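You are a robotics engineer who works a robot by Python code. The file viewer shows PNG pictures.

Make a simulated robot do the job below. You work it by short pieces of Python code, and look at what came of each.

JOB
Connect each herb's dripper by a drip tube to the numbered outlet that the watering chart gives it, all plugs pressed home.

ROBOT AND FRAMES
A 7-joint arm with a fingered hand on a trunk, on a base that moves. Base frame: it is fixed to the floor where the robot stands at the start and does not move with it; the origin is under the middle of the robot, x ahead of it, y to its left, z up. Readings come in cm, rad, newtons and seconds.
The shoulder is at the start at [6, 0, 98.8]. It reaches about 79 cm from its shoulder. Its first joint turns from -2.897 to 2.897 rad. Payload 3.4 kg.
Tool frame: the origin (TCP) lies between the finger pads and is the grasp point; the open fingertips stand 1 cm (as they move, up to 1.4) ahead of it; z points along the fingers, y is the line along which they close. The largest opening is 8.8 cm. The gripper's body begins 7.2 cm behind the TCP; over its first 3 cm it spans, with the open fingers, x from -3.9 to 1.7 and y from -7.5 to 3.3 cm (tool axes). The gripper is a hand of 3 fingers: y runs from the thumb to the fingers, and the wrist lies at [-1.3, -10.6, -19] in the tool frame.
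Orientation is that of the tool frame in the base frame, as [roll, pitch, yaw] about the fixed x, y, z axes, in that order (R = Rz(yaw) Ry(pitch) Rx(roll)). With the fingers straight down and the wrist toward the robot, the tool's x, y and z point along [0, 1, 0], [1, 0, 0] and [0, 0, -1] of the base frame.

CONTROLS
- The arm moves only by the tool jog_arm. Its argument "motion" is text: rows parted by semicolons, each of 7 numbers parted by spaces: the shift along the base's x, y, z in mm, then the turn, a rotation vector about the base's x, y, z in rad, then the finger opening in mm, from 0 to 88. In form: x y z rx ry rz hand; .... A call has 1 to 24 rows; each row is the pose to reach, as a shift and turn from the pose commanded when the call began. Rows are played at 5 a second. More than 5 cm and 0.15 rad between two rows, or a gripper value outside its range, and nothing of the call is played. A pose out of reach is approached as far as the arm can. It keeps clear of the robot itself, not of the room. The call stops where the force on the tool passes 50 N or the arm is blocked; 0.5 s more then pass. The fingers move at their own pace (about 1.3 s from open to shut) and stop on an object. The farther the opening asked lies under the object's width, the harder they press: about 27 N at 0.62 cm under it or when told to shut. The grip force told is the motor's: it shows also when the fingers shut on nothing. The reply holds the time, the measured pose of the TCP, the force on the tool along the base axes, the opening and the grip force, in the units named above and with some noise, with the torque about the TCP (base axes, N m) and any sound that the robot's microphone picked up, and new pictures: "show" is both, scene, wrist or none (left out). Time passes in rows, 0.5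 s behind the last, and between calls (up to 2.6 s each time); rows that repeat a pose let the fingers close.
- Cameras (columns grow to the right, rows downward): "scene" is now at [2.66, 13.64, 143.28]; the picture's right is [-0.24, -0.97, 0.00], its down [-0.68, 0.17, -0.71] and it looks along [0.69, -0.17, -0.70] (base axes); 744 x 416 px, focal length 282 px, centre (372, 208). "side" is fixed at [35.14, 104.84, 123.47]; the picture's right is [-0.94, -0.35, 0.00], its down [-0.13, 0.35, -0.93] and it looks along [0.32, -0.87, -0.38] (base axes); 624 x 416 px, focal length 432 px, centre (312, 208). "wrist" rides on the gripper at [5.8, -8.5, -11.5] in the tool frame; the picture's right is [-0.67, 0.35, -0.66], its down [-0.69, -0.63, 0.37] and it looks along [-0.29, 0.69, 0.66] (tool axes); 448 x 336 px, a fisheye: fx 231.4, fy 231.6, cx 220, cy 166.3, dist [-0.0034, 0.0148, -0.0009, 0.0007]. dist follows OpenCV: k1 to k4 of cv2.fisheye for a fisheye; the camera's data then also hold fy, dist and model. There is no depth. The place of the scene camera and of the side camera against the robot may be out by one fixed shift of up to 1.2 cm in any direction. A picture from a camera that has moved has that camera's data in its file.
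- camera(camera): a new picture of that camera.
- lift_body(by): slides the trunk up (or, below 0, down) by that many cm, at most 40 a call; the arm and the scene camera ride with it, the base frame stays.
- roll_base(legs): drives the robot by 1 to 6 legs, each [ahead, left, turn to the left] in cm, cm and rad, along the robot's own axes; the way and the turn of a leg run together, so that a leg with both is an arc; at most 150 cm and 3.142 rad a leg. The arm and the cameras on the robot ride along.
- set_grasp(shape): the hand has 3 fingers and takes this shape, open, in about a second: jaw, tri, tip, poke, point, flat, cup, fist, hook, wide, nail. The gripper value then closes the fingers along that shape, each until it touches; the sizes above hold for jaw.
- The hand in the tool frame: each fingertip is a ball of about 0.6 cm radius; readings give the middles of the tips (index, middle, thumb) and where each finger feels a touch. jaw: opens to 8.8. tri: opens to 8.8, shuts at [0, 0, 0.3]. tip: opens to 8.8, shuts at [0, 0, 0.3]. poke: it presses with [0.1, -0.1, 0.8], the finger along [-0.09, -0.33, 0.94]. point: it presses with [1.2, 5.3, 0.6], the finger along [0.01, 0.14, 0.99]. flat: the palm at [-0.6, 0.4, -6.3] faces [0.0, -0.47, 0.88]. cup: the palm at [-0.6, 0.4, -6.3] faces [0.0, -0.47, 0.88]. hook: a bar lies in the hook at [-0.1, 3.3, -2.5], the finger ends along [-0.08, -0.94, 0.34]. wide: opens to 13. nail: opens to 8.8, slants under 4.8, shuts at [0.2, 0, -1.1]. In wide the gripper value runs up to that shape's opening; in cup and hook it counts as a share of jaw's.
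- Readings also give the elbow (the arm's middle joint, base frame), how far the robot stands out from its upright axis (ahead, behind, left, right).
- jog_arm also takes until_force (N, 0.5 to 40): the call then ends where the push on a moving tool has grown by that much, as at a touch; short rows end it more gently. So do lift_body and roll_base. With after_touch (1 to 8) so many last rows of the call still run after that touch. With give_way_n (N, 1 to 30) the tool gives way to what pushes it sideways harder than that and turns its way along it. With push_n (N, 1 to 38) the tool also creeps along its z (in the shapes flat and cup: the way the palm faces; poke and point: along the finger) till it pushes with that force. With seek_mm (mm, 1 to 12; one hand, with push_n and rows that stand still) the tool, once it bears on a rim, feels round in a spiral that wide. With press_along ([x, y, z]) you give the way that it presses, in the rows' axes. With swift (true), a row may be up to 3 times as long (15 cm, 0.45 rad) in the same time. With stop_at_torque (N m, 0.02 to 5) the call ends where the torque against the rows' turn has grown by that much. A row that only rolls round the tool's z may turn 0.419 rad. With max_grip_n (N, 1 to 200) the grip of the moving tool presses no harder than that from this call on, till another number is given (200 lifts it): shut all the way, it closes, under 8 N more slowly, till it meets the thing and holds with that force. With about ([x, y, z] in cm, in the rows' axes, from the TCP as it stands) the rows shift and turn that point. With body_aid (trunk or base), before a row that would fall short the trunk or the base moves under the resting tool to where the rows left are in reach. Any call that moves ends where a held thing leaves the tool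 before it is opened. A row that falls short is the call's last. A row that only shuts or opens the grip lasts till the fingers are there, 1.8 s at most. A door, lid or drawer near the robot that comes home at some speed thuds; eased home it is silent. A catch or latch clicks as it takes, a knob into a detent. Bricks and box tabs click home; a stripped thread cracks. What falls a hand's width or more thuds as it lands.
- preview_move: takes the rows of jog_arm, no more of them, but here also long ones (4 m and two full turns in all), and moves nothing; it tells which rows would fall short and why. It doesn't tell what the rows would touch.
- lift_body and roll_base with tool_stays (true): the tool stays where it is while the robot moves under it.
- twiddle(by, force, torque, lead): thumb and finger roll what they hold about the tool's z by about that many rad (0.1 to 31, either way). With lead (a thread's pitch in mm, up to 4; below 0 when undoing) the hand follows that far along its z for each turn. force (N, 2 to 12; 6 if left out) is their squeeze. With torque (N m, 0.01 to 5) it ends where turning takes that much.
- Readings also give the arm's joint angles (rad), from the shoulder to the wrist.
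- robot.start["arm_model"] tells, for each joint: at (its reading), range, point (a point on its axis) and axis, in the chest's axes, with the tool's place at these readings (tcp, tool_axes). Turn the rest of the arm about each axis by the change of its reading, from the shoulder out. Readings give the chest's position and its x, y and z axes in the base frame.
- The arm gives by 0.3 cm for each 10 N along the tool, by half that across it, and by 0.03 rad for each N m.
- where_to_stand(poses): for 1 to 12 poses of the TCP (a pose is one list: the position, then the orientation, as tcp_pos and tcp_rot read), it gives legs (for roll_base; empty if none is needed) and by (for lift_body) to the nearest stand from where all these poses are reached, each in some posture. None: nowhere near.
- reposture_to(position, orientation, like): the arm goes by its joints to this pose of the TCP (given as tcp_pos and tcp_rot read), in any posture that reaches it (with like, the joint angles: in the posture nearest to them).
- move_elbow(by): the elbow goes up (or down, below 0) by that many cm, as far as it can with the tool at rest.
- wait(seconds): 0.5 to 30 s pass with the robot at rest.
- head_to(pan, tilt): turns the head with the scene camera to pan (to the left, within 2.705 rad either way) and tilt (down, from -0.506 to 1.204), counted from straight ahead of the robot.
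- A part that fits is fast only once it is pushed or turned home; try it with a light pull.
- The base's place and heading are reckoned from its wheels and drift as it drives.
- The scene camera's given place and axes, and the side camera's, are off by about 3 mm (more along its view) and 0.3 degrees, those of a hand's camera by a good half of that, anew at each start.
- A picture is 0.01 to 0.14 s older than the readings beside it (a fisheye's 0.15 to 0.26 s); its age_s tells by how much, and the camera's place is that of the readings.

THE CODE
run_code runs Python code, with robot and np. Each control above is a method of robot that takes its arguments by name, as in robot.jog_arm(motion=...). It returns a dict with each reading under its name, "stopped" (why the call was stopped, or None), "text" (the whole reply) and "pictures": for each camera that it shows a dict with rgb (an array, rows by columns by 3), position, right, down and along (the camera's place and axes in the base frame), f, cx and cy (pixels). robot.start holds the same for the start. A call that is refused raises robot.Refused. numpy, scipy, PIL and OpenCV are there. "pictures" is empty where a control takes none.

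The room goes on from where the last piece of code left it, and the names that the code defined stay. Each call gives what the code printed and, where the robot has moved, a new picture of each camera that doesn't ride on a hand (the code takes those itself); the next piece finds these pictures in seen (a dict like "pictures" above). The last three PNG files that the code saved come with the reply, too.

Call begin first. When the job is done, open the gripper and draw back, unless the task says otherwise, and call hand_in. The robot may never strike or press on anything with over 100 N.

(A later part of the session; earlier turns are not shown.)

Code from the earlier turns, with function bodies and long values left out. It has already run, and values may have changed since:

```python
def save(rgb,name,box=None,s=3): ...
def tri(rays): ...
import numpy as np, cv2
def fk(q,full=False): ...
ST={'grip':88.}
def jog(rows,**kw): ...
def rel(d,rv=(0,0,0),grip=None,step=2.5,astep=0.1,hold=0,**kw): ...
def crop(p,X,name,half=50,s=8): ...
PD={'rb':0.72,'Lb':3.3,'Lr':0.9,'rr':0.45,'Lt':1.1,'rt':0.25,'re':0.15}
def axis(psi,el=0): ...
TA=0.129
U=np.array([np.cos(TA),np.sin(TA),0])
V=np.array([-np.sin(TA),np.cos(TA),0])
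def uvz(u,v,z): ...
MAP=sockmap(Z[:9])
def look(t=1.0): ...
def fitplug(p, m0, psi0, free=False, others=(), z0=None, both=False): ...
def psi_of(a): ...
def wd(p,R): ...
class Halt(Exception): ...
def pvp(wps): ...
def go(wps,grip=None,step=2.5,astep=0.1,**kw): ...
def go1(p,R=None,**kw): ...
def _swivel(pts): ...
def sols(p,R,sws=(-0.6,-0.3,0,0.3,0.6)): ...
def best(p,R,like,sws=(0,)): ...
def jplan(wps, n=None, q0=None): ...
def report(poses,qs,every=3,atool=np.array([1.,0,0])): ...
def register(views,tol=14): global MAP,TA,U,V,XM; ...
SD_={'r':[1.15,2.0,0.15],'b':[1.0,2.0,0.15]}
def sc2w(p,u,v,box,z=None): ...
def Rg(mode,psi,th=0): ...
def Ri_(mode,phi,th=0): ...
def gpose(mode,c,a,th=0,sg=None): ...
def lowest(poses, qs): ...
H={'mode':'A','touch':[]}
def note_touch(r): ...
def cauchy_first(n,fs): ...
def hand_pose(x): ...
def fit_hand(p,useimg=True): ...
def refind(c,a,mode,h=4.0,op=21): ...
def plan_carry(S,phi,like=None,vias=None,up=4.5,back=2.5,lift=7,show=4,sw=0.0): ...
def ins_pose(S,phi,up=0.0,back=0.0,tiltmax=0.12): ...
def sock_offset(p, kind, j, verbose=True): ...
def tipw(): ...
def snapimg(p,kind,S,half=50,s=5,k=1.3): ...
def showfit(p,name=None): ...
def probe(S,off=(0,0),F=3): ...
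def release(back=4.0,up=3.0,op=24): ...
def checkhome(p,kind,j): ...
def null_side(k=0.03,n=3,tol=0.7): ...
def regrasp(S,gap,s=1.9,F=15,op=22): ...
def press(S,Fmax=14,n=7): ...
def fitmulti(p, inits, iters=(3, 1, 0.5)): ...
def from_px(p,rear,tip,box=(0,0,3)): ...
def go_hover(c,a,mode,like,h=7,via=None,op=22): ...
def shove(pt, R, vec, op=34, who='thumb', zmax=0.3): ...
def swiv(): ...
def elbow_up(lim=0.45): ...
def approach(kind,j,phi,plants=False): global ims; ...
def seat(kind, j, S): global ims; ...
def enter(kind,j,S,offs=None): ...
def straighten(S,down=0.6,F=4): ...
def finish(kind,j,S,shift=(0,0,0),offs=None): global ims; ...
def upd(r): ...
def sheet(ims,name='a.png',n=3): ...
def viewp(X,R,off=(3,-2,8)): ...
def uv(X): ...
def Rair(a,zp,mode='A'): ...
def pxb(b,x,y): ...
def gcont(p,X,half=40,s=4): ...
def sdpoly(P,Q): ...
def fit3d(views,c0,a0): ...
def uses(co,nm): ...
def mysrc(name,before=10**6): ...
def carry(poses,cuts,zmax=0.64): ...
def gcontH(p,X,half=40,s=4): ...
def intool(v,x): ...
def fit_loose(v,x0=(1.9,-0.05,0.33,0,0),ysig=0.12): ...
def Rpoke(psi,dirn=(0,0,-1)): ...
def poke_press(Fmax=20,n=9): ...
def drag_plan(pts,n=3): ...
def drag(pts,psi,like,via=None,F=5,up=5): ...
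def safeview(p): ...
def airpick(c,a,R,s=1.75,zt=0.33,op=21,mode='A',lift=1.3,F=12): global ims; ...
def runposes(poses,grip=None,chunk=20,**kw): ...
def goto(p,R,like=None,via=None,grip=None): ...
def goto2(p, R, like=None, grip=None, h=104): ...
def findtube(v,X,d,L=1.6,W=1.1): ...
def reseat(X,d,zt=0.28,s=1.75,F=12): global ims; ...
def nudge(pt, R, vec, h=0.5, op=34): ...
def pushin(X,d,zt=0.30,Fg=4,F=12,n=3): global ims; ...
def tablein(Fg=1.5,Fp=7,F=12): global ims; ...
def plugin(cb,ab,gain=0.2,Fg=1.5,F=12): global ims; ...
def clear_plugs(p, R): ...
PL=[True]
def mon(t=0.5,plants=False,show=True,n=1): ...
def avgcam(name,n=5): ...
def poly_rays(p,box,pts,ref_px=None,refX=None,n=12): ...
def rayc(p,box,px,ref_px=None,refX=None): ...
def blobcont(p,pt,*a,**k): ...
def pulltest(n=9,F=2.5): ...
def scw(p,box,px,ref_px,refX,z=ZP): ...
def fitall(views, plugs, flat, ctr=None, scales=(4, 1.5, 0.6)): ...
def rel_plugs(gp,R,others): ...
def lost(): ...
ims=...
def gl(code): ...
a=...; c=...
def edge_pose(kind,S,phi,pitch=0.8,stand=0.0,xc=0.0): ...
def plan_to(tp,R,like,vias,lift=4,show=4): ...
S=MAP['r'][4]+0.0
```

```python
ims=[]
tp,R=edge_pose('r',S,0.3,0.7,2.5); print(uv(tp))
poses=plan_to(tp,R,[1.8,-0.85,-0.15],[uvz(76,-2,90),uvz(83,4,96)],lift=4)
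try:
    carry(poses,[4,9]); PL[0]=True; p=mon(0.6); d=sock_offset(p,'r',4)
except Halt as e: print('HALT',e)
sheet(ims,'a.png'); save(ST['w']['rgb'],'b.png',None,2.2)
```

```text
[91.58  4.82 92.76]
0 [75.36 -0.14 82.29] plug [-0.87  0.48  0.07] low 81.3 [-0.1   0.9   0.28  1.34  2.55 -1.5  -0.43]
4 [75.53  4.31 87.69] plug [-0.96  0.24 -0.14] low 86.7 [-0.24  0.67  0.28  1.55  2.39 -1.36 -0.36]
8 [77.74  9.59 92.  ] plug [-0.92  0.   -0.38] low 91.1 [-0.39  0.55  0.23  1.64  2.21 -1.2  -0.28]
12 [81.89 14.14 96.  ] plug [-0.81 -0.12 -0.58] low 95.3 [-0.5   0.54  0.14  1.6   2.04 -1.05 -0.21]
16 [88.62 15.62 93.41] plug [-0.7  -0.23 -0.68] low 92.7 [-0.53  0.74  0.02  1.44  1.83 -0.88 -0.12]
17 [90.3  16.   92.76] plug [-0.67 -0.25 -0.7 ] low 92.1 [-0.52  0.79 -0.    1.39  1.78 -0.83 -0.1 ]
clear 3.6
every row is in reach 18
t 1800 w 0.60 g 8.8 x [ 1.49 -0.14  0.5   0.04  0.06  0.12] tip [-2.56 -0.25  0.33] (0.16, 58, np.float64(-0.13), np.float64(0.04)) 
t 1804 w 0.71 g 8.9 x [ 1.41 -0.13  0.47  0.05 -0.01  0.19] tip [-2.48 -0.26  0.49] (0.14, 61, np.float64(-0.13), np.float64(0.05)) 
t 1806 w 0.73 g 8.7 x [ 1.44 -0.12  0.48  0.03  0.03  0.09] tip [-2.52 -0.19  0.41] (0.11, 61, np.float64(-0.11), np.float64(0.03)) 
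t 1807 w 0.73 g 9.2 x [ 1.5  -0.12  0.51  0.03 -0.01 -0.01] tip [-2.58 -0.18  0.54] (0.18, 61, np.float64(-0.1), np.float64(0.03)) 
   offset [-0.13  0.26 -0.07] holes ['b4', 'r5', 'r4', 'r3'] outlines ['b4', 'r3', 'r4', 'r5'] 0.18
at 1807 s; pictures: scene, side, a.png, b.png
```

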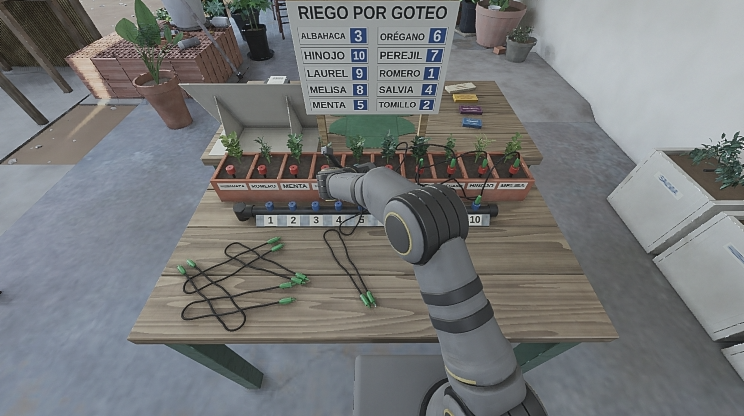

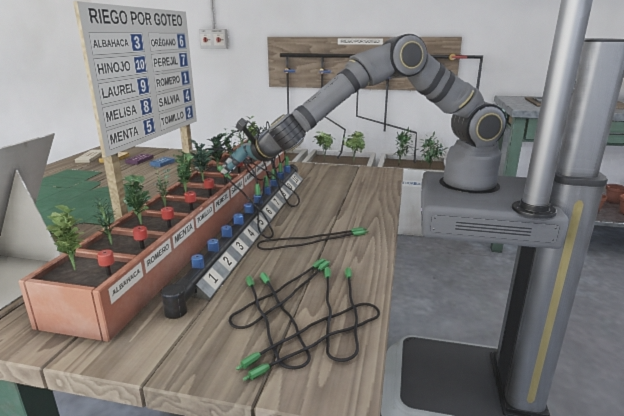

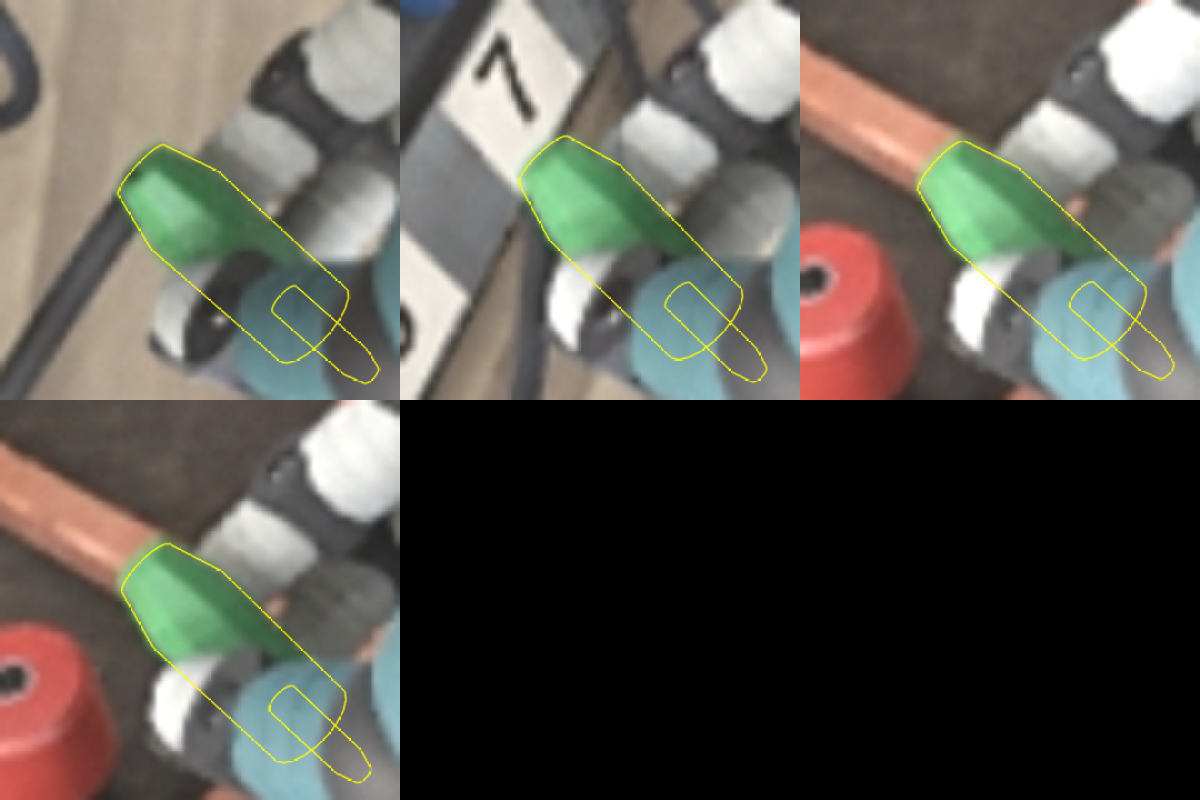

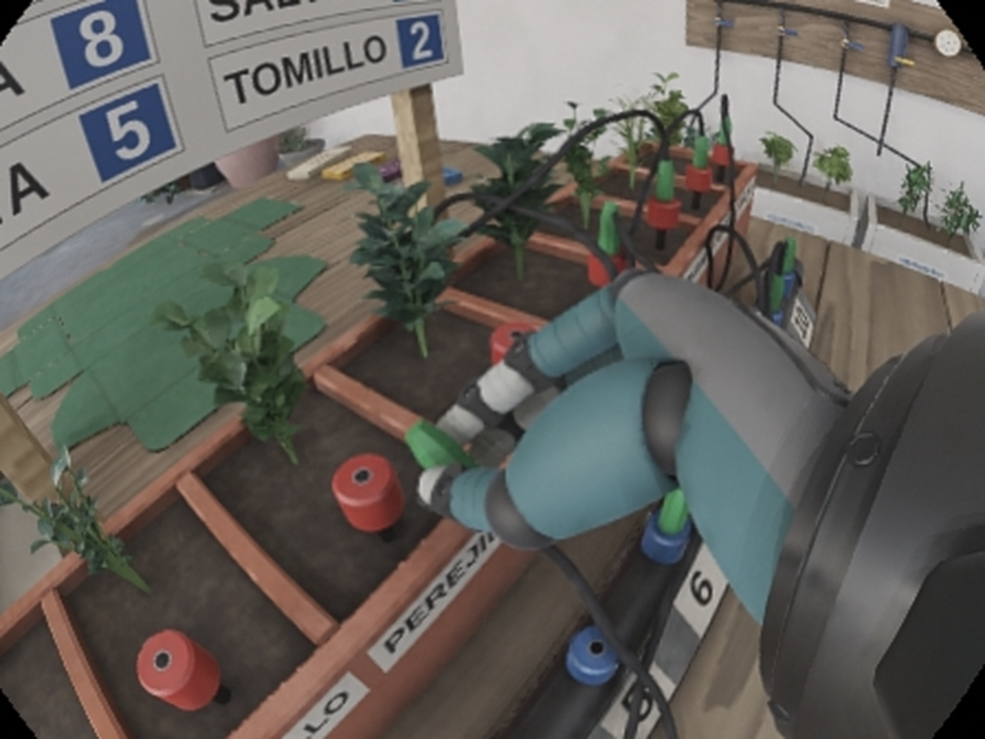

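```python
ps=avgcam('side',5); crop(ps,ST['p']+[0,0,-2],'a.png',35,12); crop(ST['w'],ST['p']+ST['R']@np.array([-2,0,1]),'b.png',70,6); pc=avgcam('scene',3); crop(pc,uvz(84,5,84),'c.png',55,8)
```

```text
at 1807 s; pictures: a.png, b.png, c.png
```

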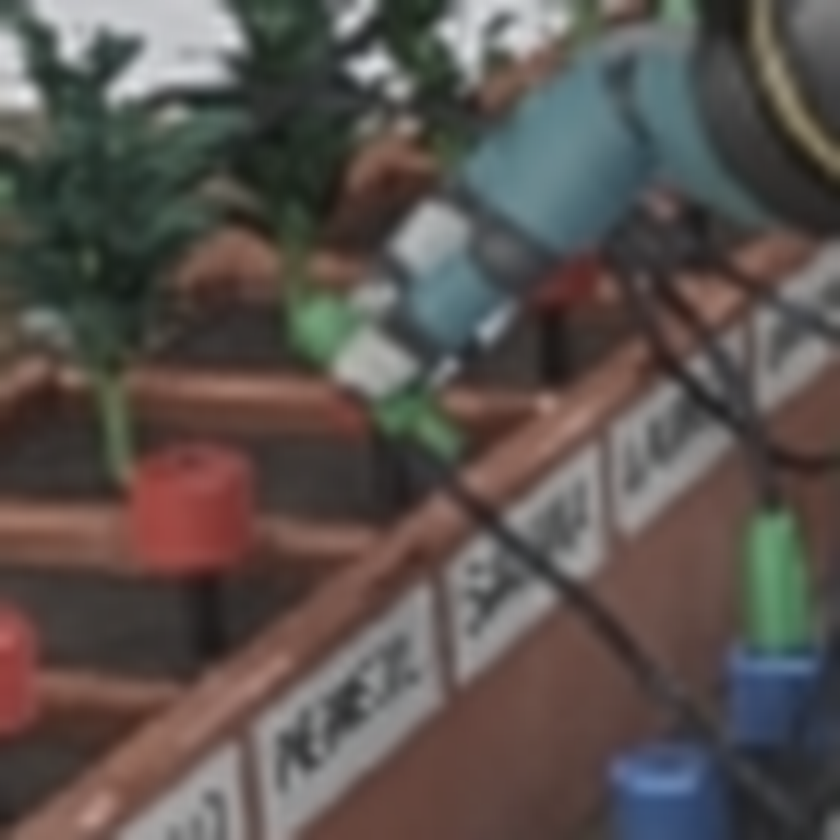

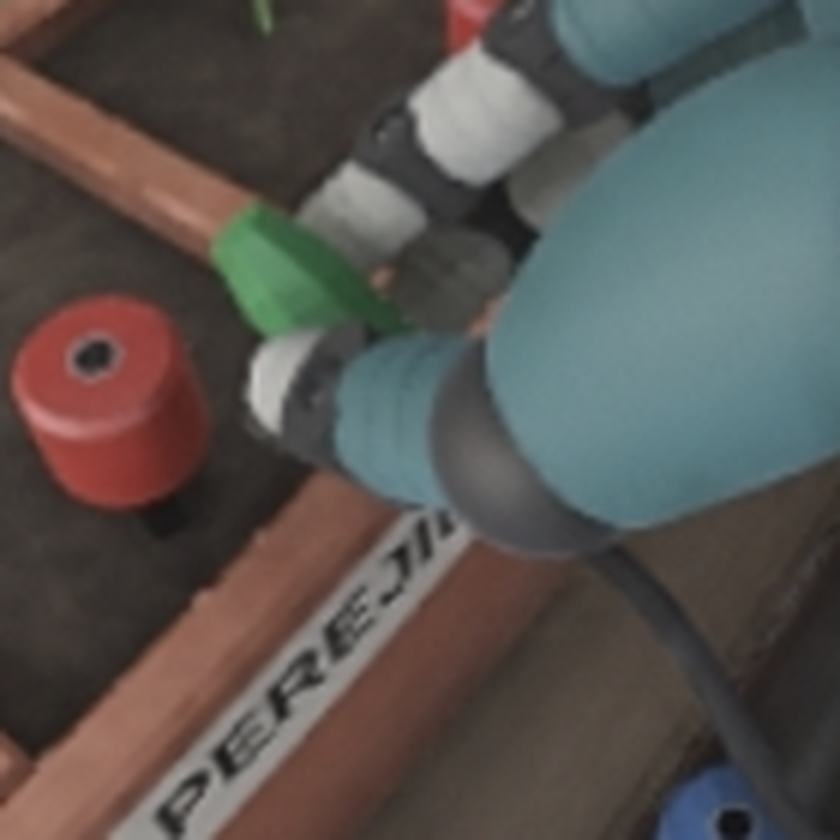

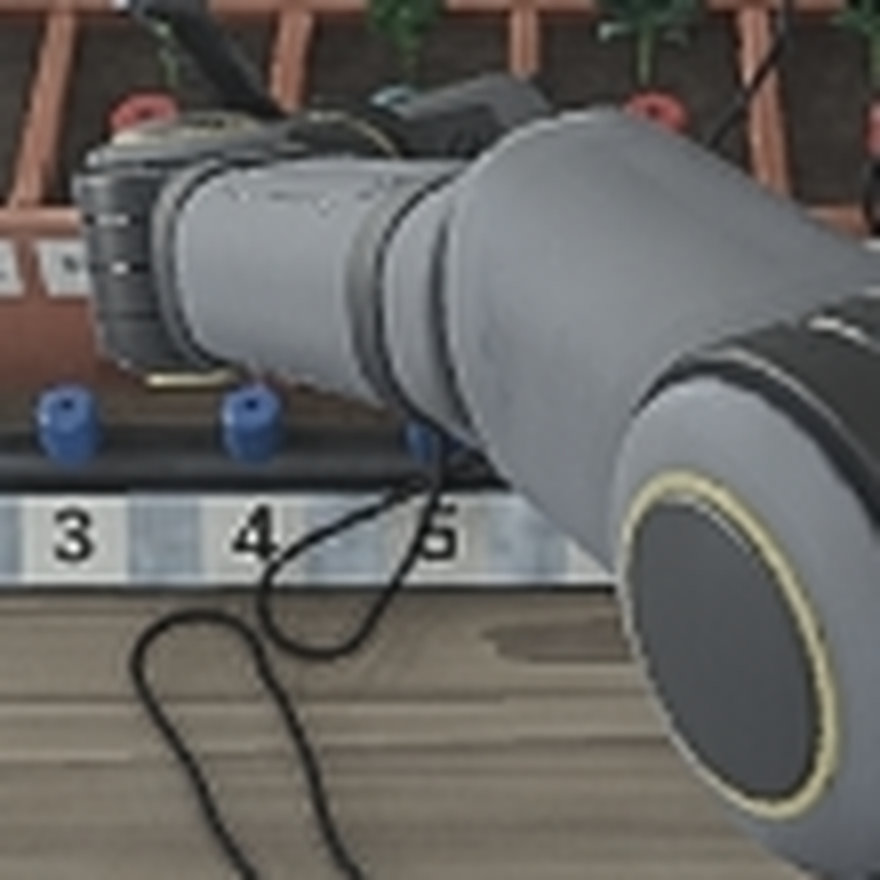

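```python
print(mysrc('register')); print(mysrc('sock_offset'))
ims=[]
try:
    rel([0,0,2.5]+U*1.0,step=1.0); mon(0.5); lost()
    r=upd(robot.roll_base(legs=[[-1.0,8,0]])); print(r['stopped'],r['robot x, y, heading']); mon(0.6); lost(); print(ST['r']['mean force'])
    r=upd(robot.roll_base(legs=[[-1.0,8,0]])); print(r['stopped'],r['robot x, y, heading']); v1=mon(0.8); lost(); print(ST['r']['mean force'],uv(ST['p']))
except Halt as e: print('HALT',e)
sheet(ims,'a.png'); save(ST['w']['rgb'],'b.png',None,2.2); crop(avgcam('side',3),uvz(88,10,86),'c.png',65,6.5)
```

```text
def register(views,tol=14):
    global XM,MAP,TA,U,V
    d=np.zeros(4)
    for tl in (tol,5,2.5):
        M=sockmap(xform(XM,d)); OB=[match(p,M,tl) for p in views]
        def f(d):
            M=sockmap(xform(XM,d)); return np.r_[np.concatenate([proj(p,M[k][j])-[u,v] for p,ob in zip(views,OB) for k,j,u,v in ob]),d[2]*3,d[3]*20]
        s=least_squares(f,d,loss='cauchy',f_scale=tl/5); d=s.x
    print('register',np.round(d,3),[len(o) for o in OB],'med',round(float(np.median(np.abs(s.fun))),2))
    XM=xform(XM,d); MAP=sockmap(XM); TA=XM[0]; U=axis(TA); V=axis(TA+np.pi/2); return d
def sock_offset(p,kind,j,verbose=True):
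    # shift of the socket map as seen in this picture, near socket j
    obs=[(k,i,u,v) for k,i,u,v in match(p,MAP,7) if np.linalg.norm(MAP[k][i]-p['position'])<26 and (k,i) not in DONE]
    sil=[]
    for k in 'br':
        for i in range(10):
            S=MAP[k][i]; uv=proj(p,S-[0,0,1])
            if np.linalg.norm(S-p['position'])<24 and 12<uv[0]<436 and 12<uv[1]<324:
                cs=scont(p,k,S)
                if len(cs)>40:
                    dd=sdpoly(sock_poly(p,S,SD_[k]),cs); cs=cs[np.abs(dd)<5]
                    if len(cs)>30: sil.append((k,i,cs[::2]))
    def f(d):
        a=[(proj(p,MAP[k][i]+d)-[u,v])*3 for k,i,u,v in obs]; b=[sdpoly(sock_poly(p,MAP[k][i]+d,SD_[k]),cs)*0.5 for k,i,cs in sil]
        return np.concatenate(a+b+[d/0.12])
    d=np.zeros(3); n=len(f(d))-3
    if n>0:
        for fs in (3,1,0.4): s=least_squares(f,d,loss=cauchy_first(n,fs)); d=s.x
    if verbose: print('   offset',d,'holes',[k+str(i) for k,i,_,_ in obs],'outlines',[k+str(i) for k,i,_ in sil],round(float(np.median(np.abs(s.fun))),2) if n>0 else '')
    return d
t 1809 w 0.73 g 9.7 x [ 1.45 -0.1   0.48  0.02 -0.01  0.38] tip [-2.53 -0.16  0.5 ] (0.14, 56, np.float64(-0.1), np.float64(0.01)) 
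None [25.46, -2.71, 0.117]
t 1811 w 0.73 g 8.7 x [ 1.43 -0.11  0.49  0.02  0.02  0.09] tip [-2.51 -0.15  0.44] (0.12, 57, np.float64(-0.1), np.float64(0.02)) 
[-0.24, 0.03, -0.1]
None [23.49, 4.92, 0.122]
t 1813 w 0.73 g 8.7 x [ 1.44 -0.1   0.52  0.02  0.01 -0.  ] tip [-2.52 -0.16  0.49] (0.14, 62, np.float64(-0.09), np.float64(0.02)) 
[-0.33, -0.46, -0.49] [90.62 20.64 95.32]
at 1813 s; pictures: scene, side, a.png, b.png, c.png
```

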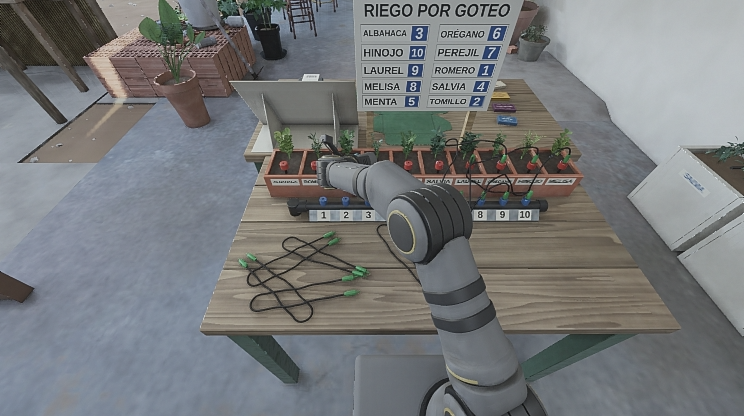

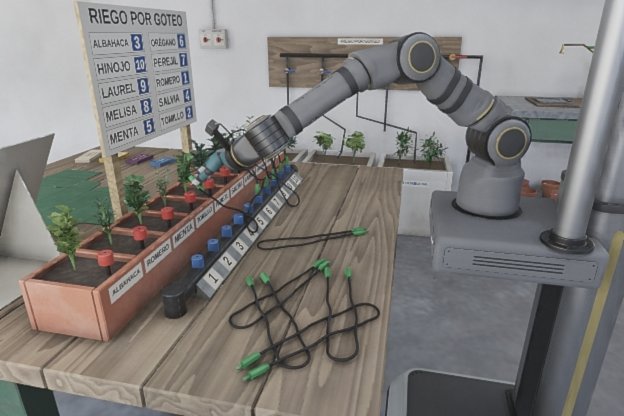

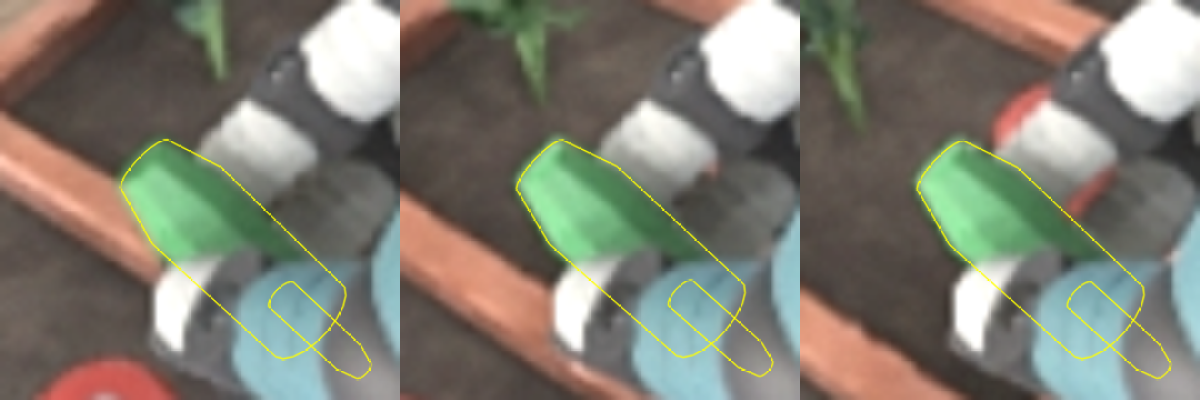

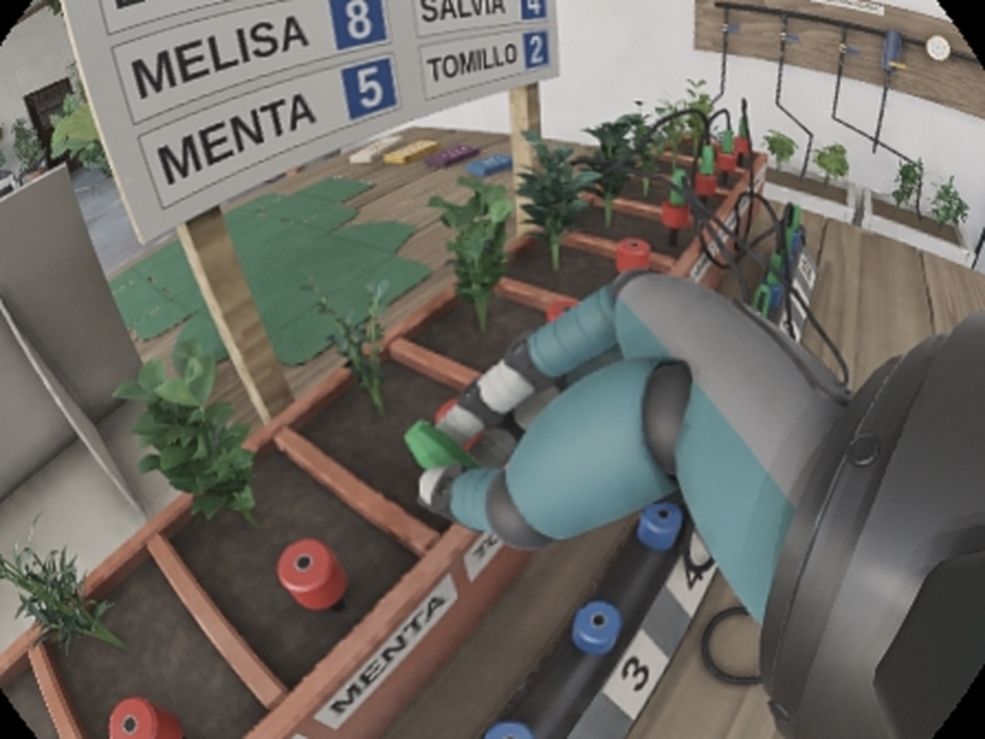

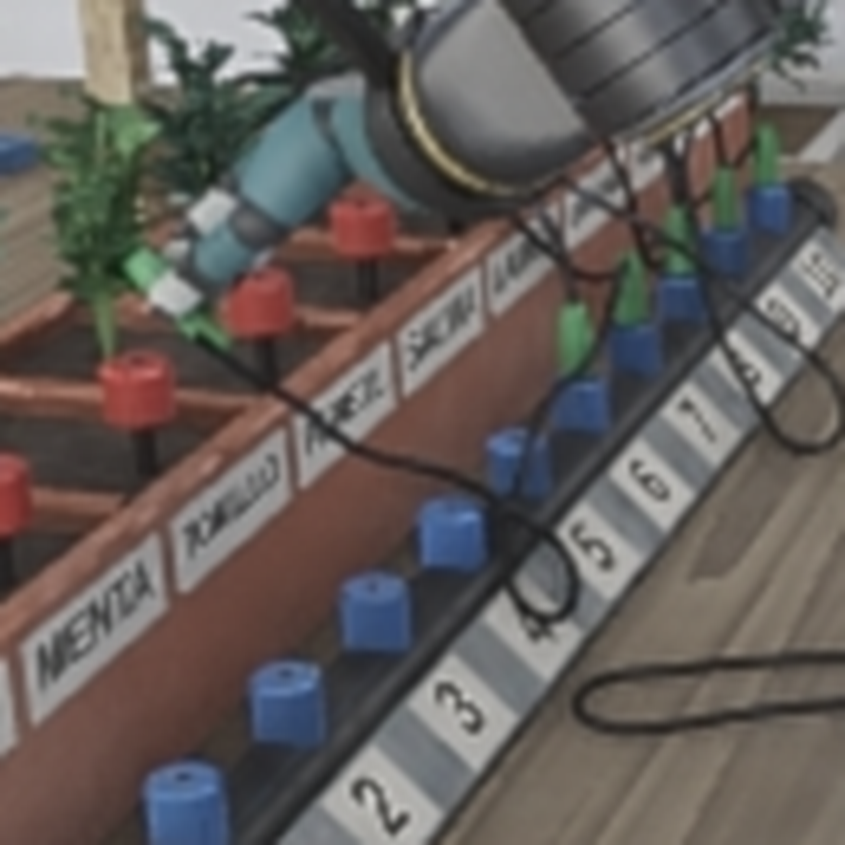

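```python
ims=[]
try:
    d=register([v1]); 
    tp,R=edge_pose('r',MAP['r'][4],0.3,0.7,4.5); go1(tp+V*7,R,step=2); v2=mon(0.7); lost()
    go1(tp,R,step=2); v3=mon(0.7); lost(); d=register([v1,v2,v3],tol=7)
    S=MAP['r'][4]+sock_offset(v3,'r',4)
    tp,R=ins_pose(S,0.3,3.5,2.0); print(pvp([(tp,R)])); go1(tp,R,step=1.0,astep=0.08); p=mon(0.7); lost()
except Halt as e: print('HALT',e)
sheet(ims,'a.png'); save(ST['w']['rgb'],'b.png',None,2.2); crop(avgcam('side',3),uvz(88,6,88),'c.png',45,9)
```

```text
register [ 0.06 -0.04  0.04  0.  ] [4] med 0.06
t 1815 w 0.73 g 8.6 x [ 1.43 -0.11  0.5   0.01  0.01  0.11] tip [-2.5  -0.14  0.47] (0.1, 57, np.float64(-0.1), np.float64(0.0)) 
t 1818 w 0.73 g 9.0 x [ 1.48 -0.11  0.48  0.02 -0.01  0.31] tip [-2.56 -0.16  0.5 ] (0.13, 56, np.float64(-0.1), np.float64(0.01)) 
register [-0.12  0.06  0.02 -0.  ] [4, 5, 4] med 0.25
   offset [-0.08  0.1  -0.04] holes ['b4', 'r5', 'r4', 'r3'] outlines ['b4', 'r3', 'r4'] 0.14
every row is in reach
t 1822 w 0.73 g 8.7 x [ 1.02 -0.1   0.5   0.01  0.08 -0.1 ] tip [-2.1  -0.12  0.33] (0.55, 44, np.float64(-0.1), np.float64(-0.01))
at 1822 s; pictures: scene, side, a.png, b.png, c.png
```

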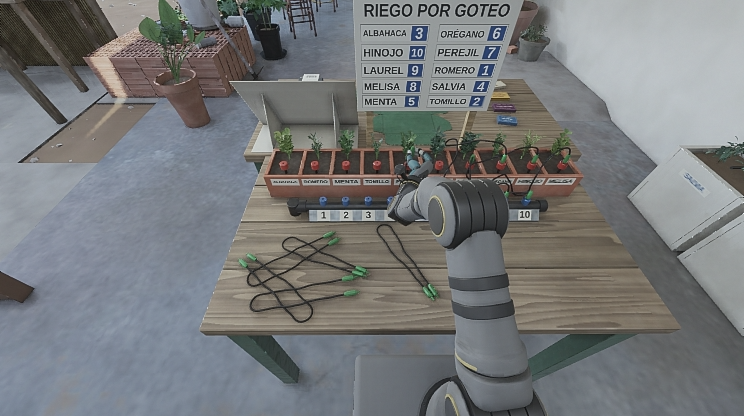

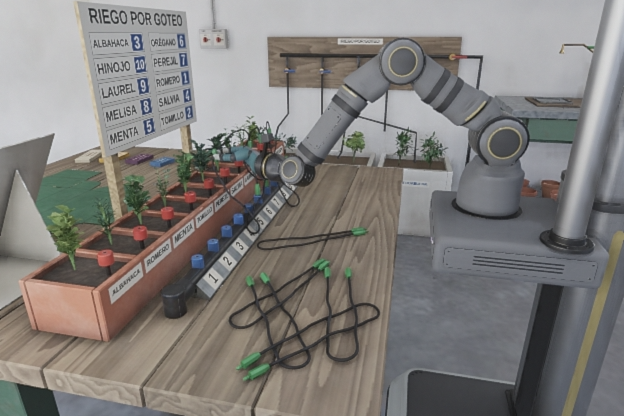

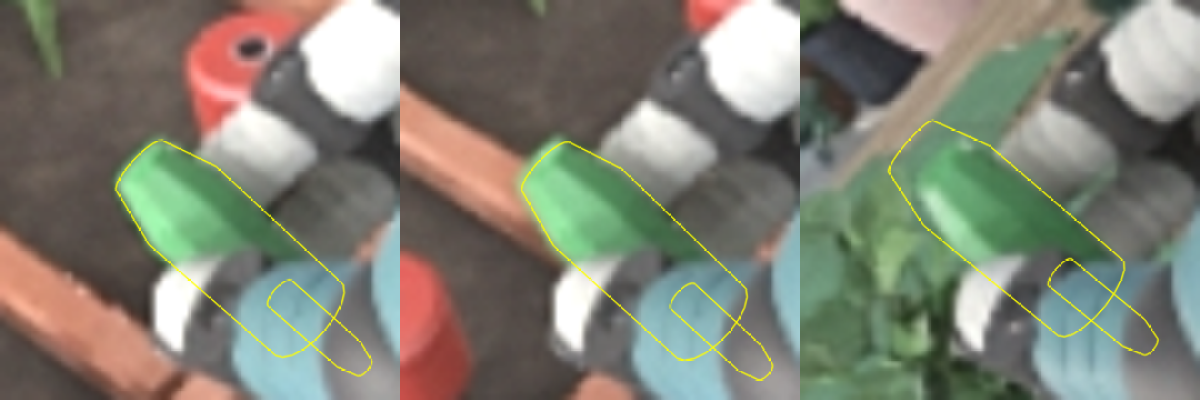

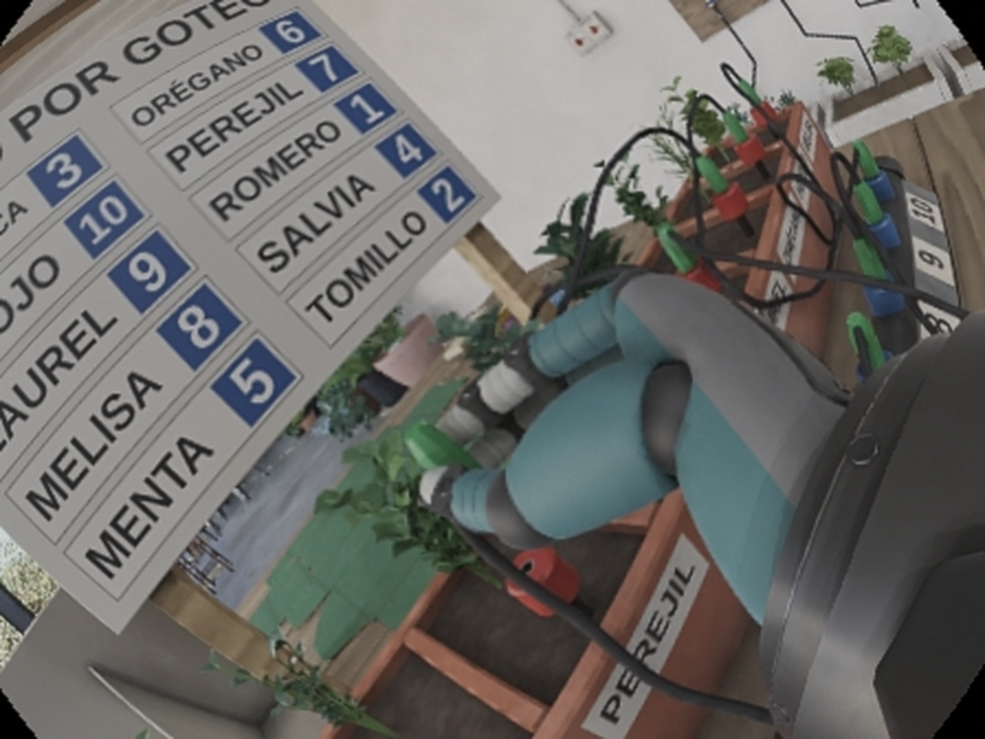

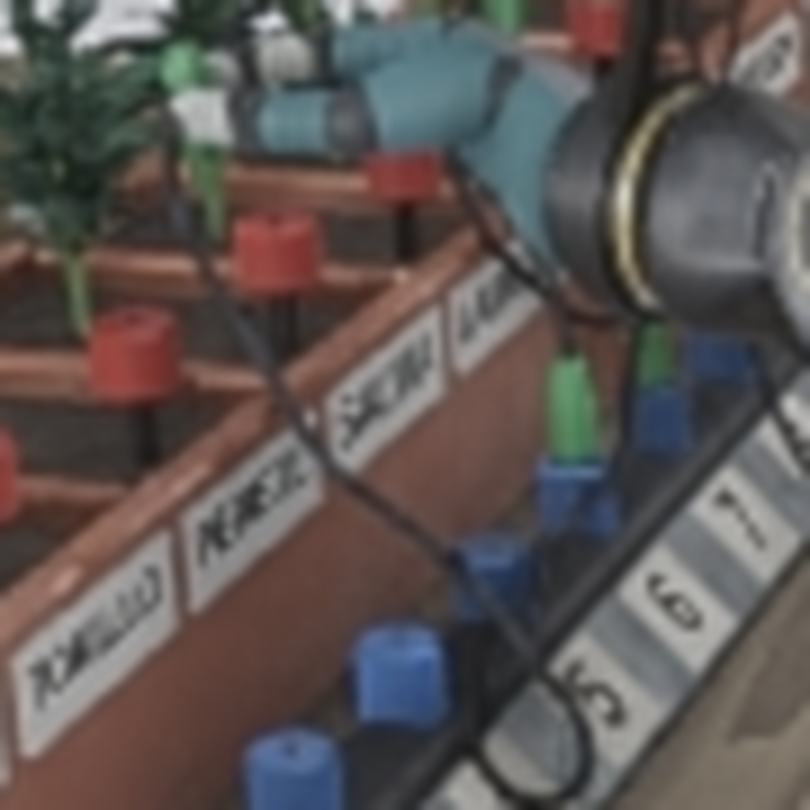

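```python
H['x'][:5]=[1.45,-0.1,0.5,0.02,0.0]; H['c'],H['a']=hand_pose(H['x']); H['tip']=H['c']+H['a']*PD['Lt']
ps=avgcam('side',3); bs=crop(ps,uvz(88,6,88),'c.png',45,9)
rw_=poly_rays(p,(0,0,2.2),[(470,535),(520,580),(560,610),(600,640),(660,690),(700,705),(770,715)],n=6)
rs_=poly_rays(ps,bs,[(170,130),(175,200),(205,270),(260,360),(320,460),(400,520),(460,560)],(135,355),S-[0,0,1.0])
print('tip',uv(tipw())-uv(S),'face',uv(ST['p']+ST['R']@H['c'])-uv(S))
for q_ in rw_[::3]:
    b_=min((tri([q_,x_]) for x_ in rs_),key=lambda x:x[1][0]); print(uv(b_[0])-uv(S),round(b_[1][0],2))
```

```text
tip [-1.92 -0.5   3.48] face [-1.91 -0.51  4.56]
[-1.99  0.83  3.97] 0.02
[-2.37  0.98  3.03] 0.03
[-2.84  1.15  2.01] 0.02
[-3.26  1.25  1.39] 0.04
[-3.73  1.33  0.65] 0.02
[-4.17  1.45  0.05] 0.03
[-4.64  1.55 -0.73] 0.04
[-5.4   1.82 -1.77] 0.03
[-6.19  2.12 -2.81] 0.01
[-6.74  2.09 -3.21] 0.01
[-7.31  2.08 -3.61] 0.03
[-8.21  1.77 -4.48] 0.03
at 1822 s; pictures: c.png
```

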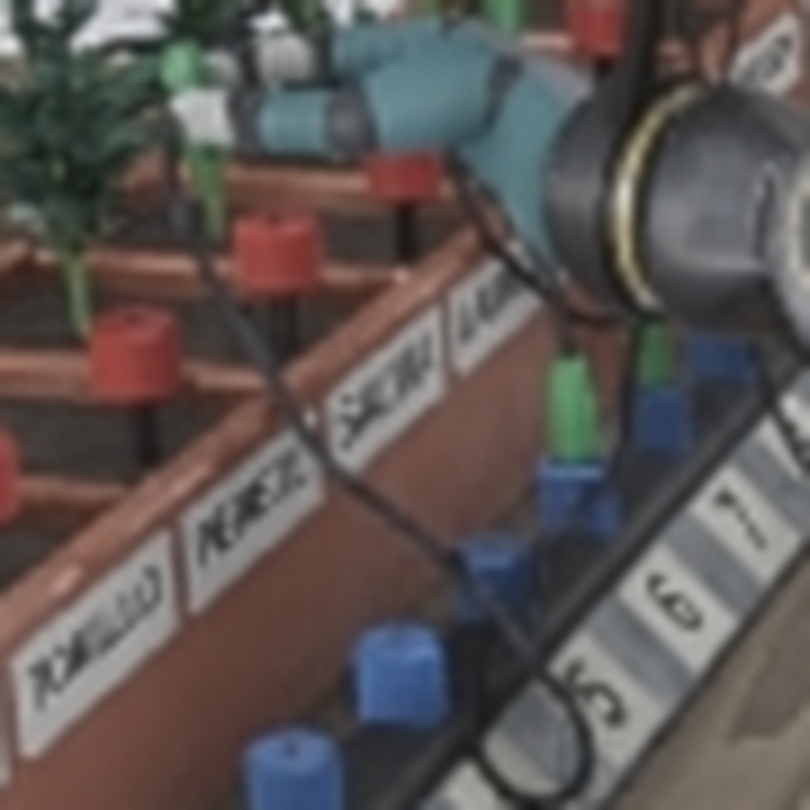

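```python
def edgein(kind,S,phi,pitch=0.5,want=0.28,Fg=3.0,F=12,Fmax=6.5,xc=-0.05):
    global ims
    tp,R=edge_pose(kind,S,phi,pitch,0.0,xc); z=R[:,2]
    go1(tp-z*0.9,R,step=1.0,astep=0.08); w=look(0.7); e=tp-z*0.9-ST['p']; lat=(e-z*(e@z))*10
    r=jog([list(lat+z*2)+[0,0,0,0]]+[list(lat+z*(2+0.6*(i+1)))+[0,0,0,0] for i in range(18)],until_force=1.3); w=look(0.5); p0=ST['p'].copy()
    print('edge: pos',R.T@(p0-tp),'F',R.T@np.array(ST['r']['mean force']),'stopped' if r['stopped'] else 'no touch',ST['r']['width']); ims.append(intool(w,H['x'][:5]))
    if not r['stopped']: raise Halt('no touch')
    gain=H['x'][2]-want
    if -(np.array(ST['r']['mean force'])@z)<1.2: jog([list(z*0.6)+[0,0,0,0]]*2)
    jog([[0,0,0,0,0,0,0]]*2,max_grip_n=Fg)
    for i in range(6):
        r=jog([list(z*0.4)+[0,0,0,0],list(z*0.8)+[0,0,0,0]],until_force=6); w=look(0.5); rr=ST['r']; fz=-(np.array(rr['mean force'])@z); dz=(ST['p']-p0)@z
        print('   F %.1f in %.2f w %.2f'%(fz,dz,rr['width']),rr.get('touch')); ims.append(intool(w,H['x'][:5]))
        if dz>gain or fz>Fmax or not rr.get('touch'): break
    jog([[0,0,0,0,0,0,0]]*2,max_grip_n=F); H['touch']=[]
    r=rel(-z*1.2,step=0.4,grip=0); note_touch(r); mon(0.5,n=2); lost()
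ims=[]; PL[0]=True
try:
    tp,R=edge_pose('r',S,0.3,0.5,1.8); go1(tp+[0,0,1.5],R,step=1.0,astep=0.08); p=mon(0.6); S=MAP['r'][4]+sock_offset(p,'r',4)
    edgein('r',S,0.3,0.5)
except Halt as e: print('HALT',e)
sheet(ims,'a.png'); crop(avgcam('side',3),S,'c.png',25,16)
```

```text
t 1824 w 0.73 g 9.1 x [ 1.48 -0.11  0.47  0.02  0.04  0.07] tip [-2.56 -0.15  0.38] (0.17, 58, np.float64(-0.1), np.float64(0.01)) 
   offset [ 0.02  0.06 -0.09] holes ['b4', 'r4', 'r3'] outlines ['b4', 'r3', 'r4', 'r5'] 0.15
edge: pos [-0.01  0.28  0.1 ] F [ 0.45 -0.46 -0.72] stopped 0.73
   F 3.8 in -0.01 w 0.40 [[0.51, 0.37, 0.38], [-0.93, 0.36, 0.43], [0.0, -0.85, 0.28]]
   F 4.5 in 0.01 w 0.40 [[0.54, 0.45, 0.31], [-0.89, 0.38, 0.44], [0.03, -0.82, 0.25]]
   F 7.7 in -0.04 w 0.40 [[0.5, 0.33, 0.42], [-0.91, 0.38, 0.38], [0.02, -0.81, 0.3]]
t 1839 w 0.35 g 12.4 x [ 1.57 -0.22  0.55 -0.01  0.1   0.26] tip [-2.64 -0.2   0.29] (0.18, 61, np.float64(-0.2), np.float64(-0.02))
at 1839 s; pictures: scene, side, a.png, c.png
```

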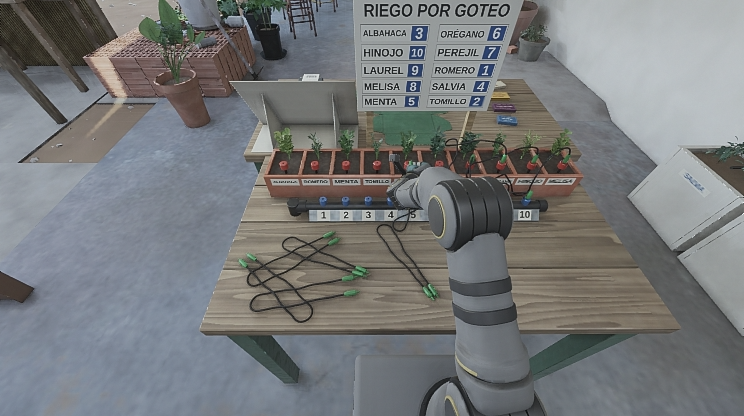

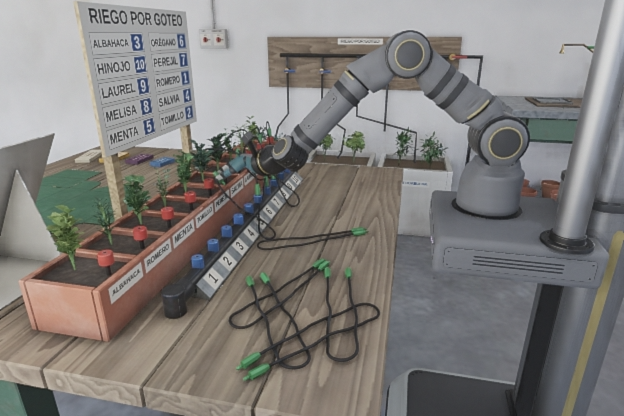

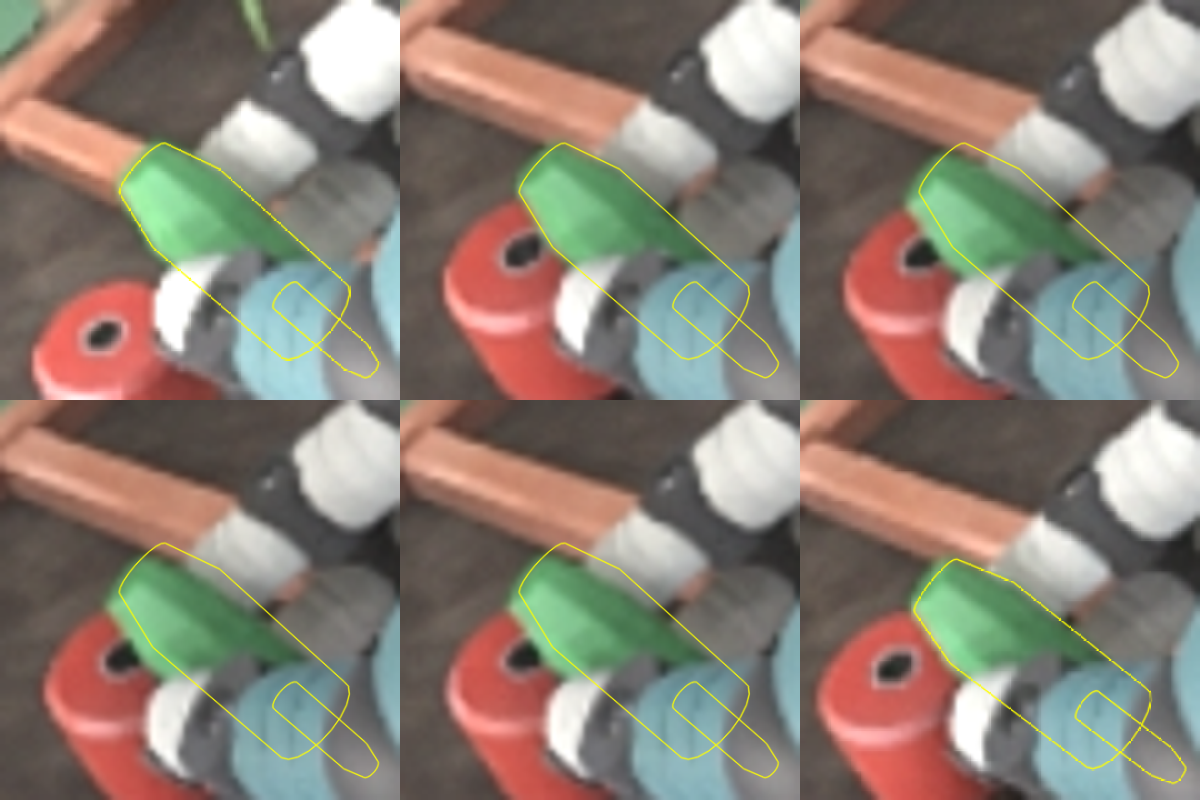

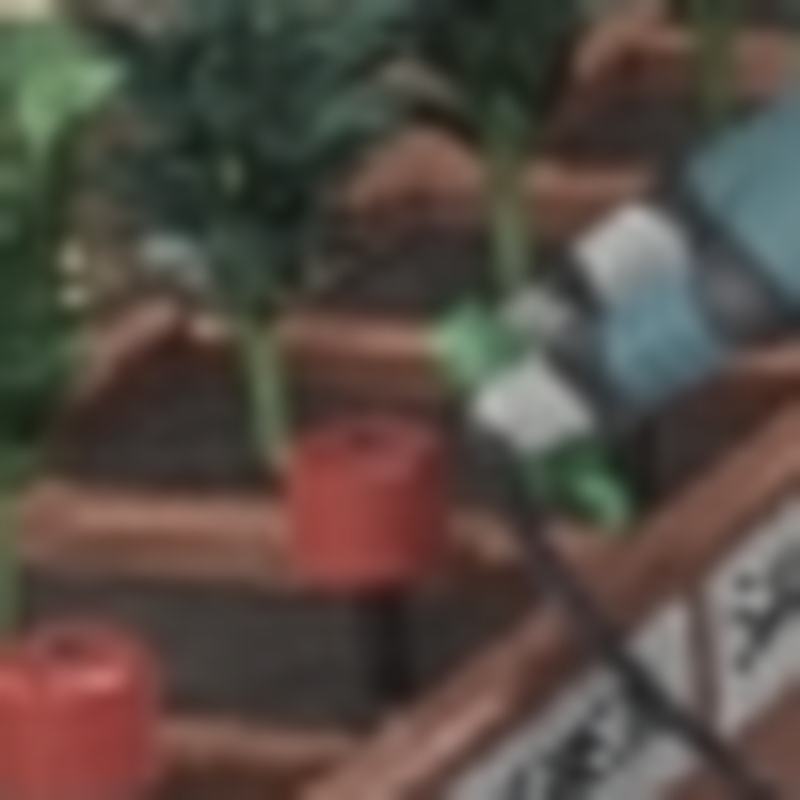

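```python
def setx(x):
    H['x'][:5]=x; H['c'],H['a']=hand_pose(H['x']); H['tip']=H['c']+H['a']*PD['Lt']
ims=[]; THMIN=-0.05
try:
    p=mon(0.5); p=mon(0.5); xk=H['x'][:5].copy()
    tp,R=ins_pose(S,0.3,1.2,1.2); mid_=ST['p']+[0,0,2.5]; go([(mid_,ST['R']),(tp+[0,0,0.6],R)],step=1.0,astep=0.08); p=look(0.6); ims.append(intool(p,xk)); d1=sock_offset(p,'r',4)
    tp,R=ins_pose(S+V*0.8,0.3,0.7); go1(tp,R,step=0.6); 
    tp,R=ins_pose(S,0.3,0.55); go1(tp,R,step=0.3); p=look(0.8); ims.append(intool(p,xk)); d2=sock_offset(p,'r',4)
    print('tip-S',uv(tipw())-uv(S),uv(ST['R']@H['a']),ST['r']['width'],S-MAP['r'][4]); ims.append(snapimg(p,'r',S,half=45,s=4))
except Halt as e: print('HALT',e)
sheet(ims,'a.png'); crop(avgcam('side',5),S,'c.png',20,20); crop(avgcam('scene',5),S,'b.png',20,20)
```

```text
t 1840 w 0.35 g 11.8 x [ 1.56 -0.22  0.55  0.    0.12  0.26] tip [-2.62 -0.23  0.24] (0.21, 60, np.float64(-0.21), np.float64(-0.01)) 
t 1840 w 0.35 g 12.2 x [ 1.57 -0.21  0.55  0.01  0.13  0.26] tip [-2.62 -0.24  0.21] (0.21, 59, np.float64(-0.2), np.float64(0.0)) 
   offset [ 0.01  0.02 -0.16] holes [] outlines ['b4', 'b5', 'r4', 'r5'] 1.02
   offset [ 0.06 -0.   -0.16] holes [] outlines ['b4', 'b5', 'r4', 'r5'] 1.18
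tip-S [-0.05 -0.04  0.47] [-0.08 -0.02 -1.  ] 0.35 [ 0.02  0.06 -0.09]
at 1846 s; pictures: scene, side, a.png, c.png, b.png
```

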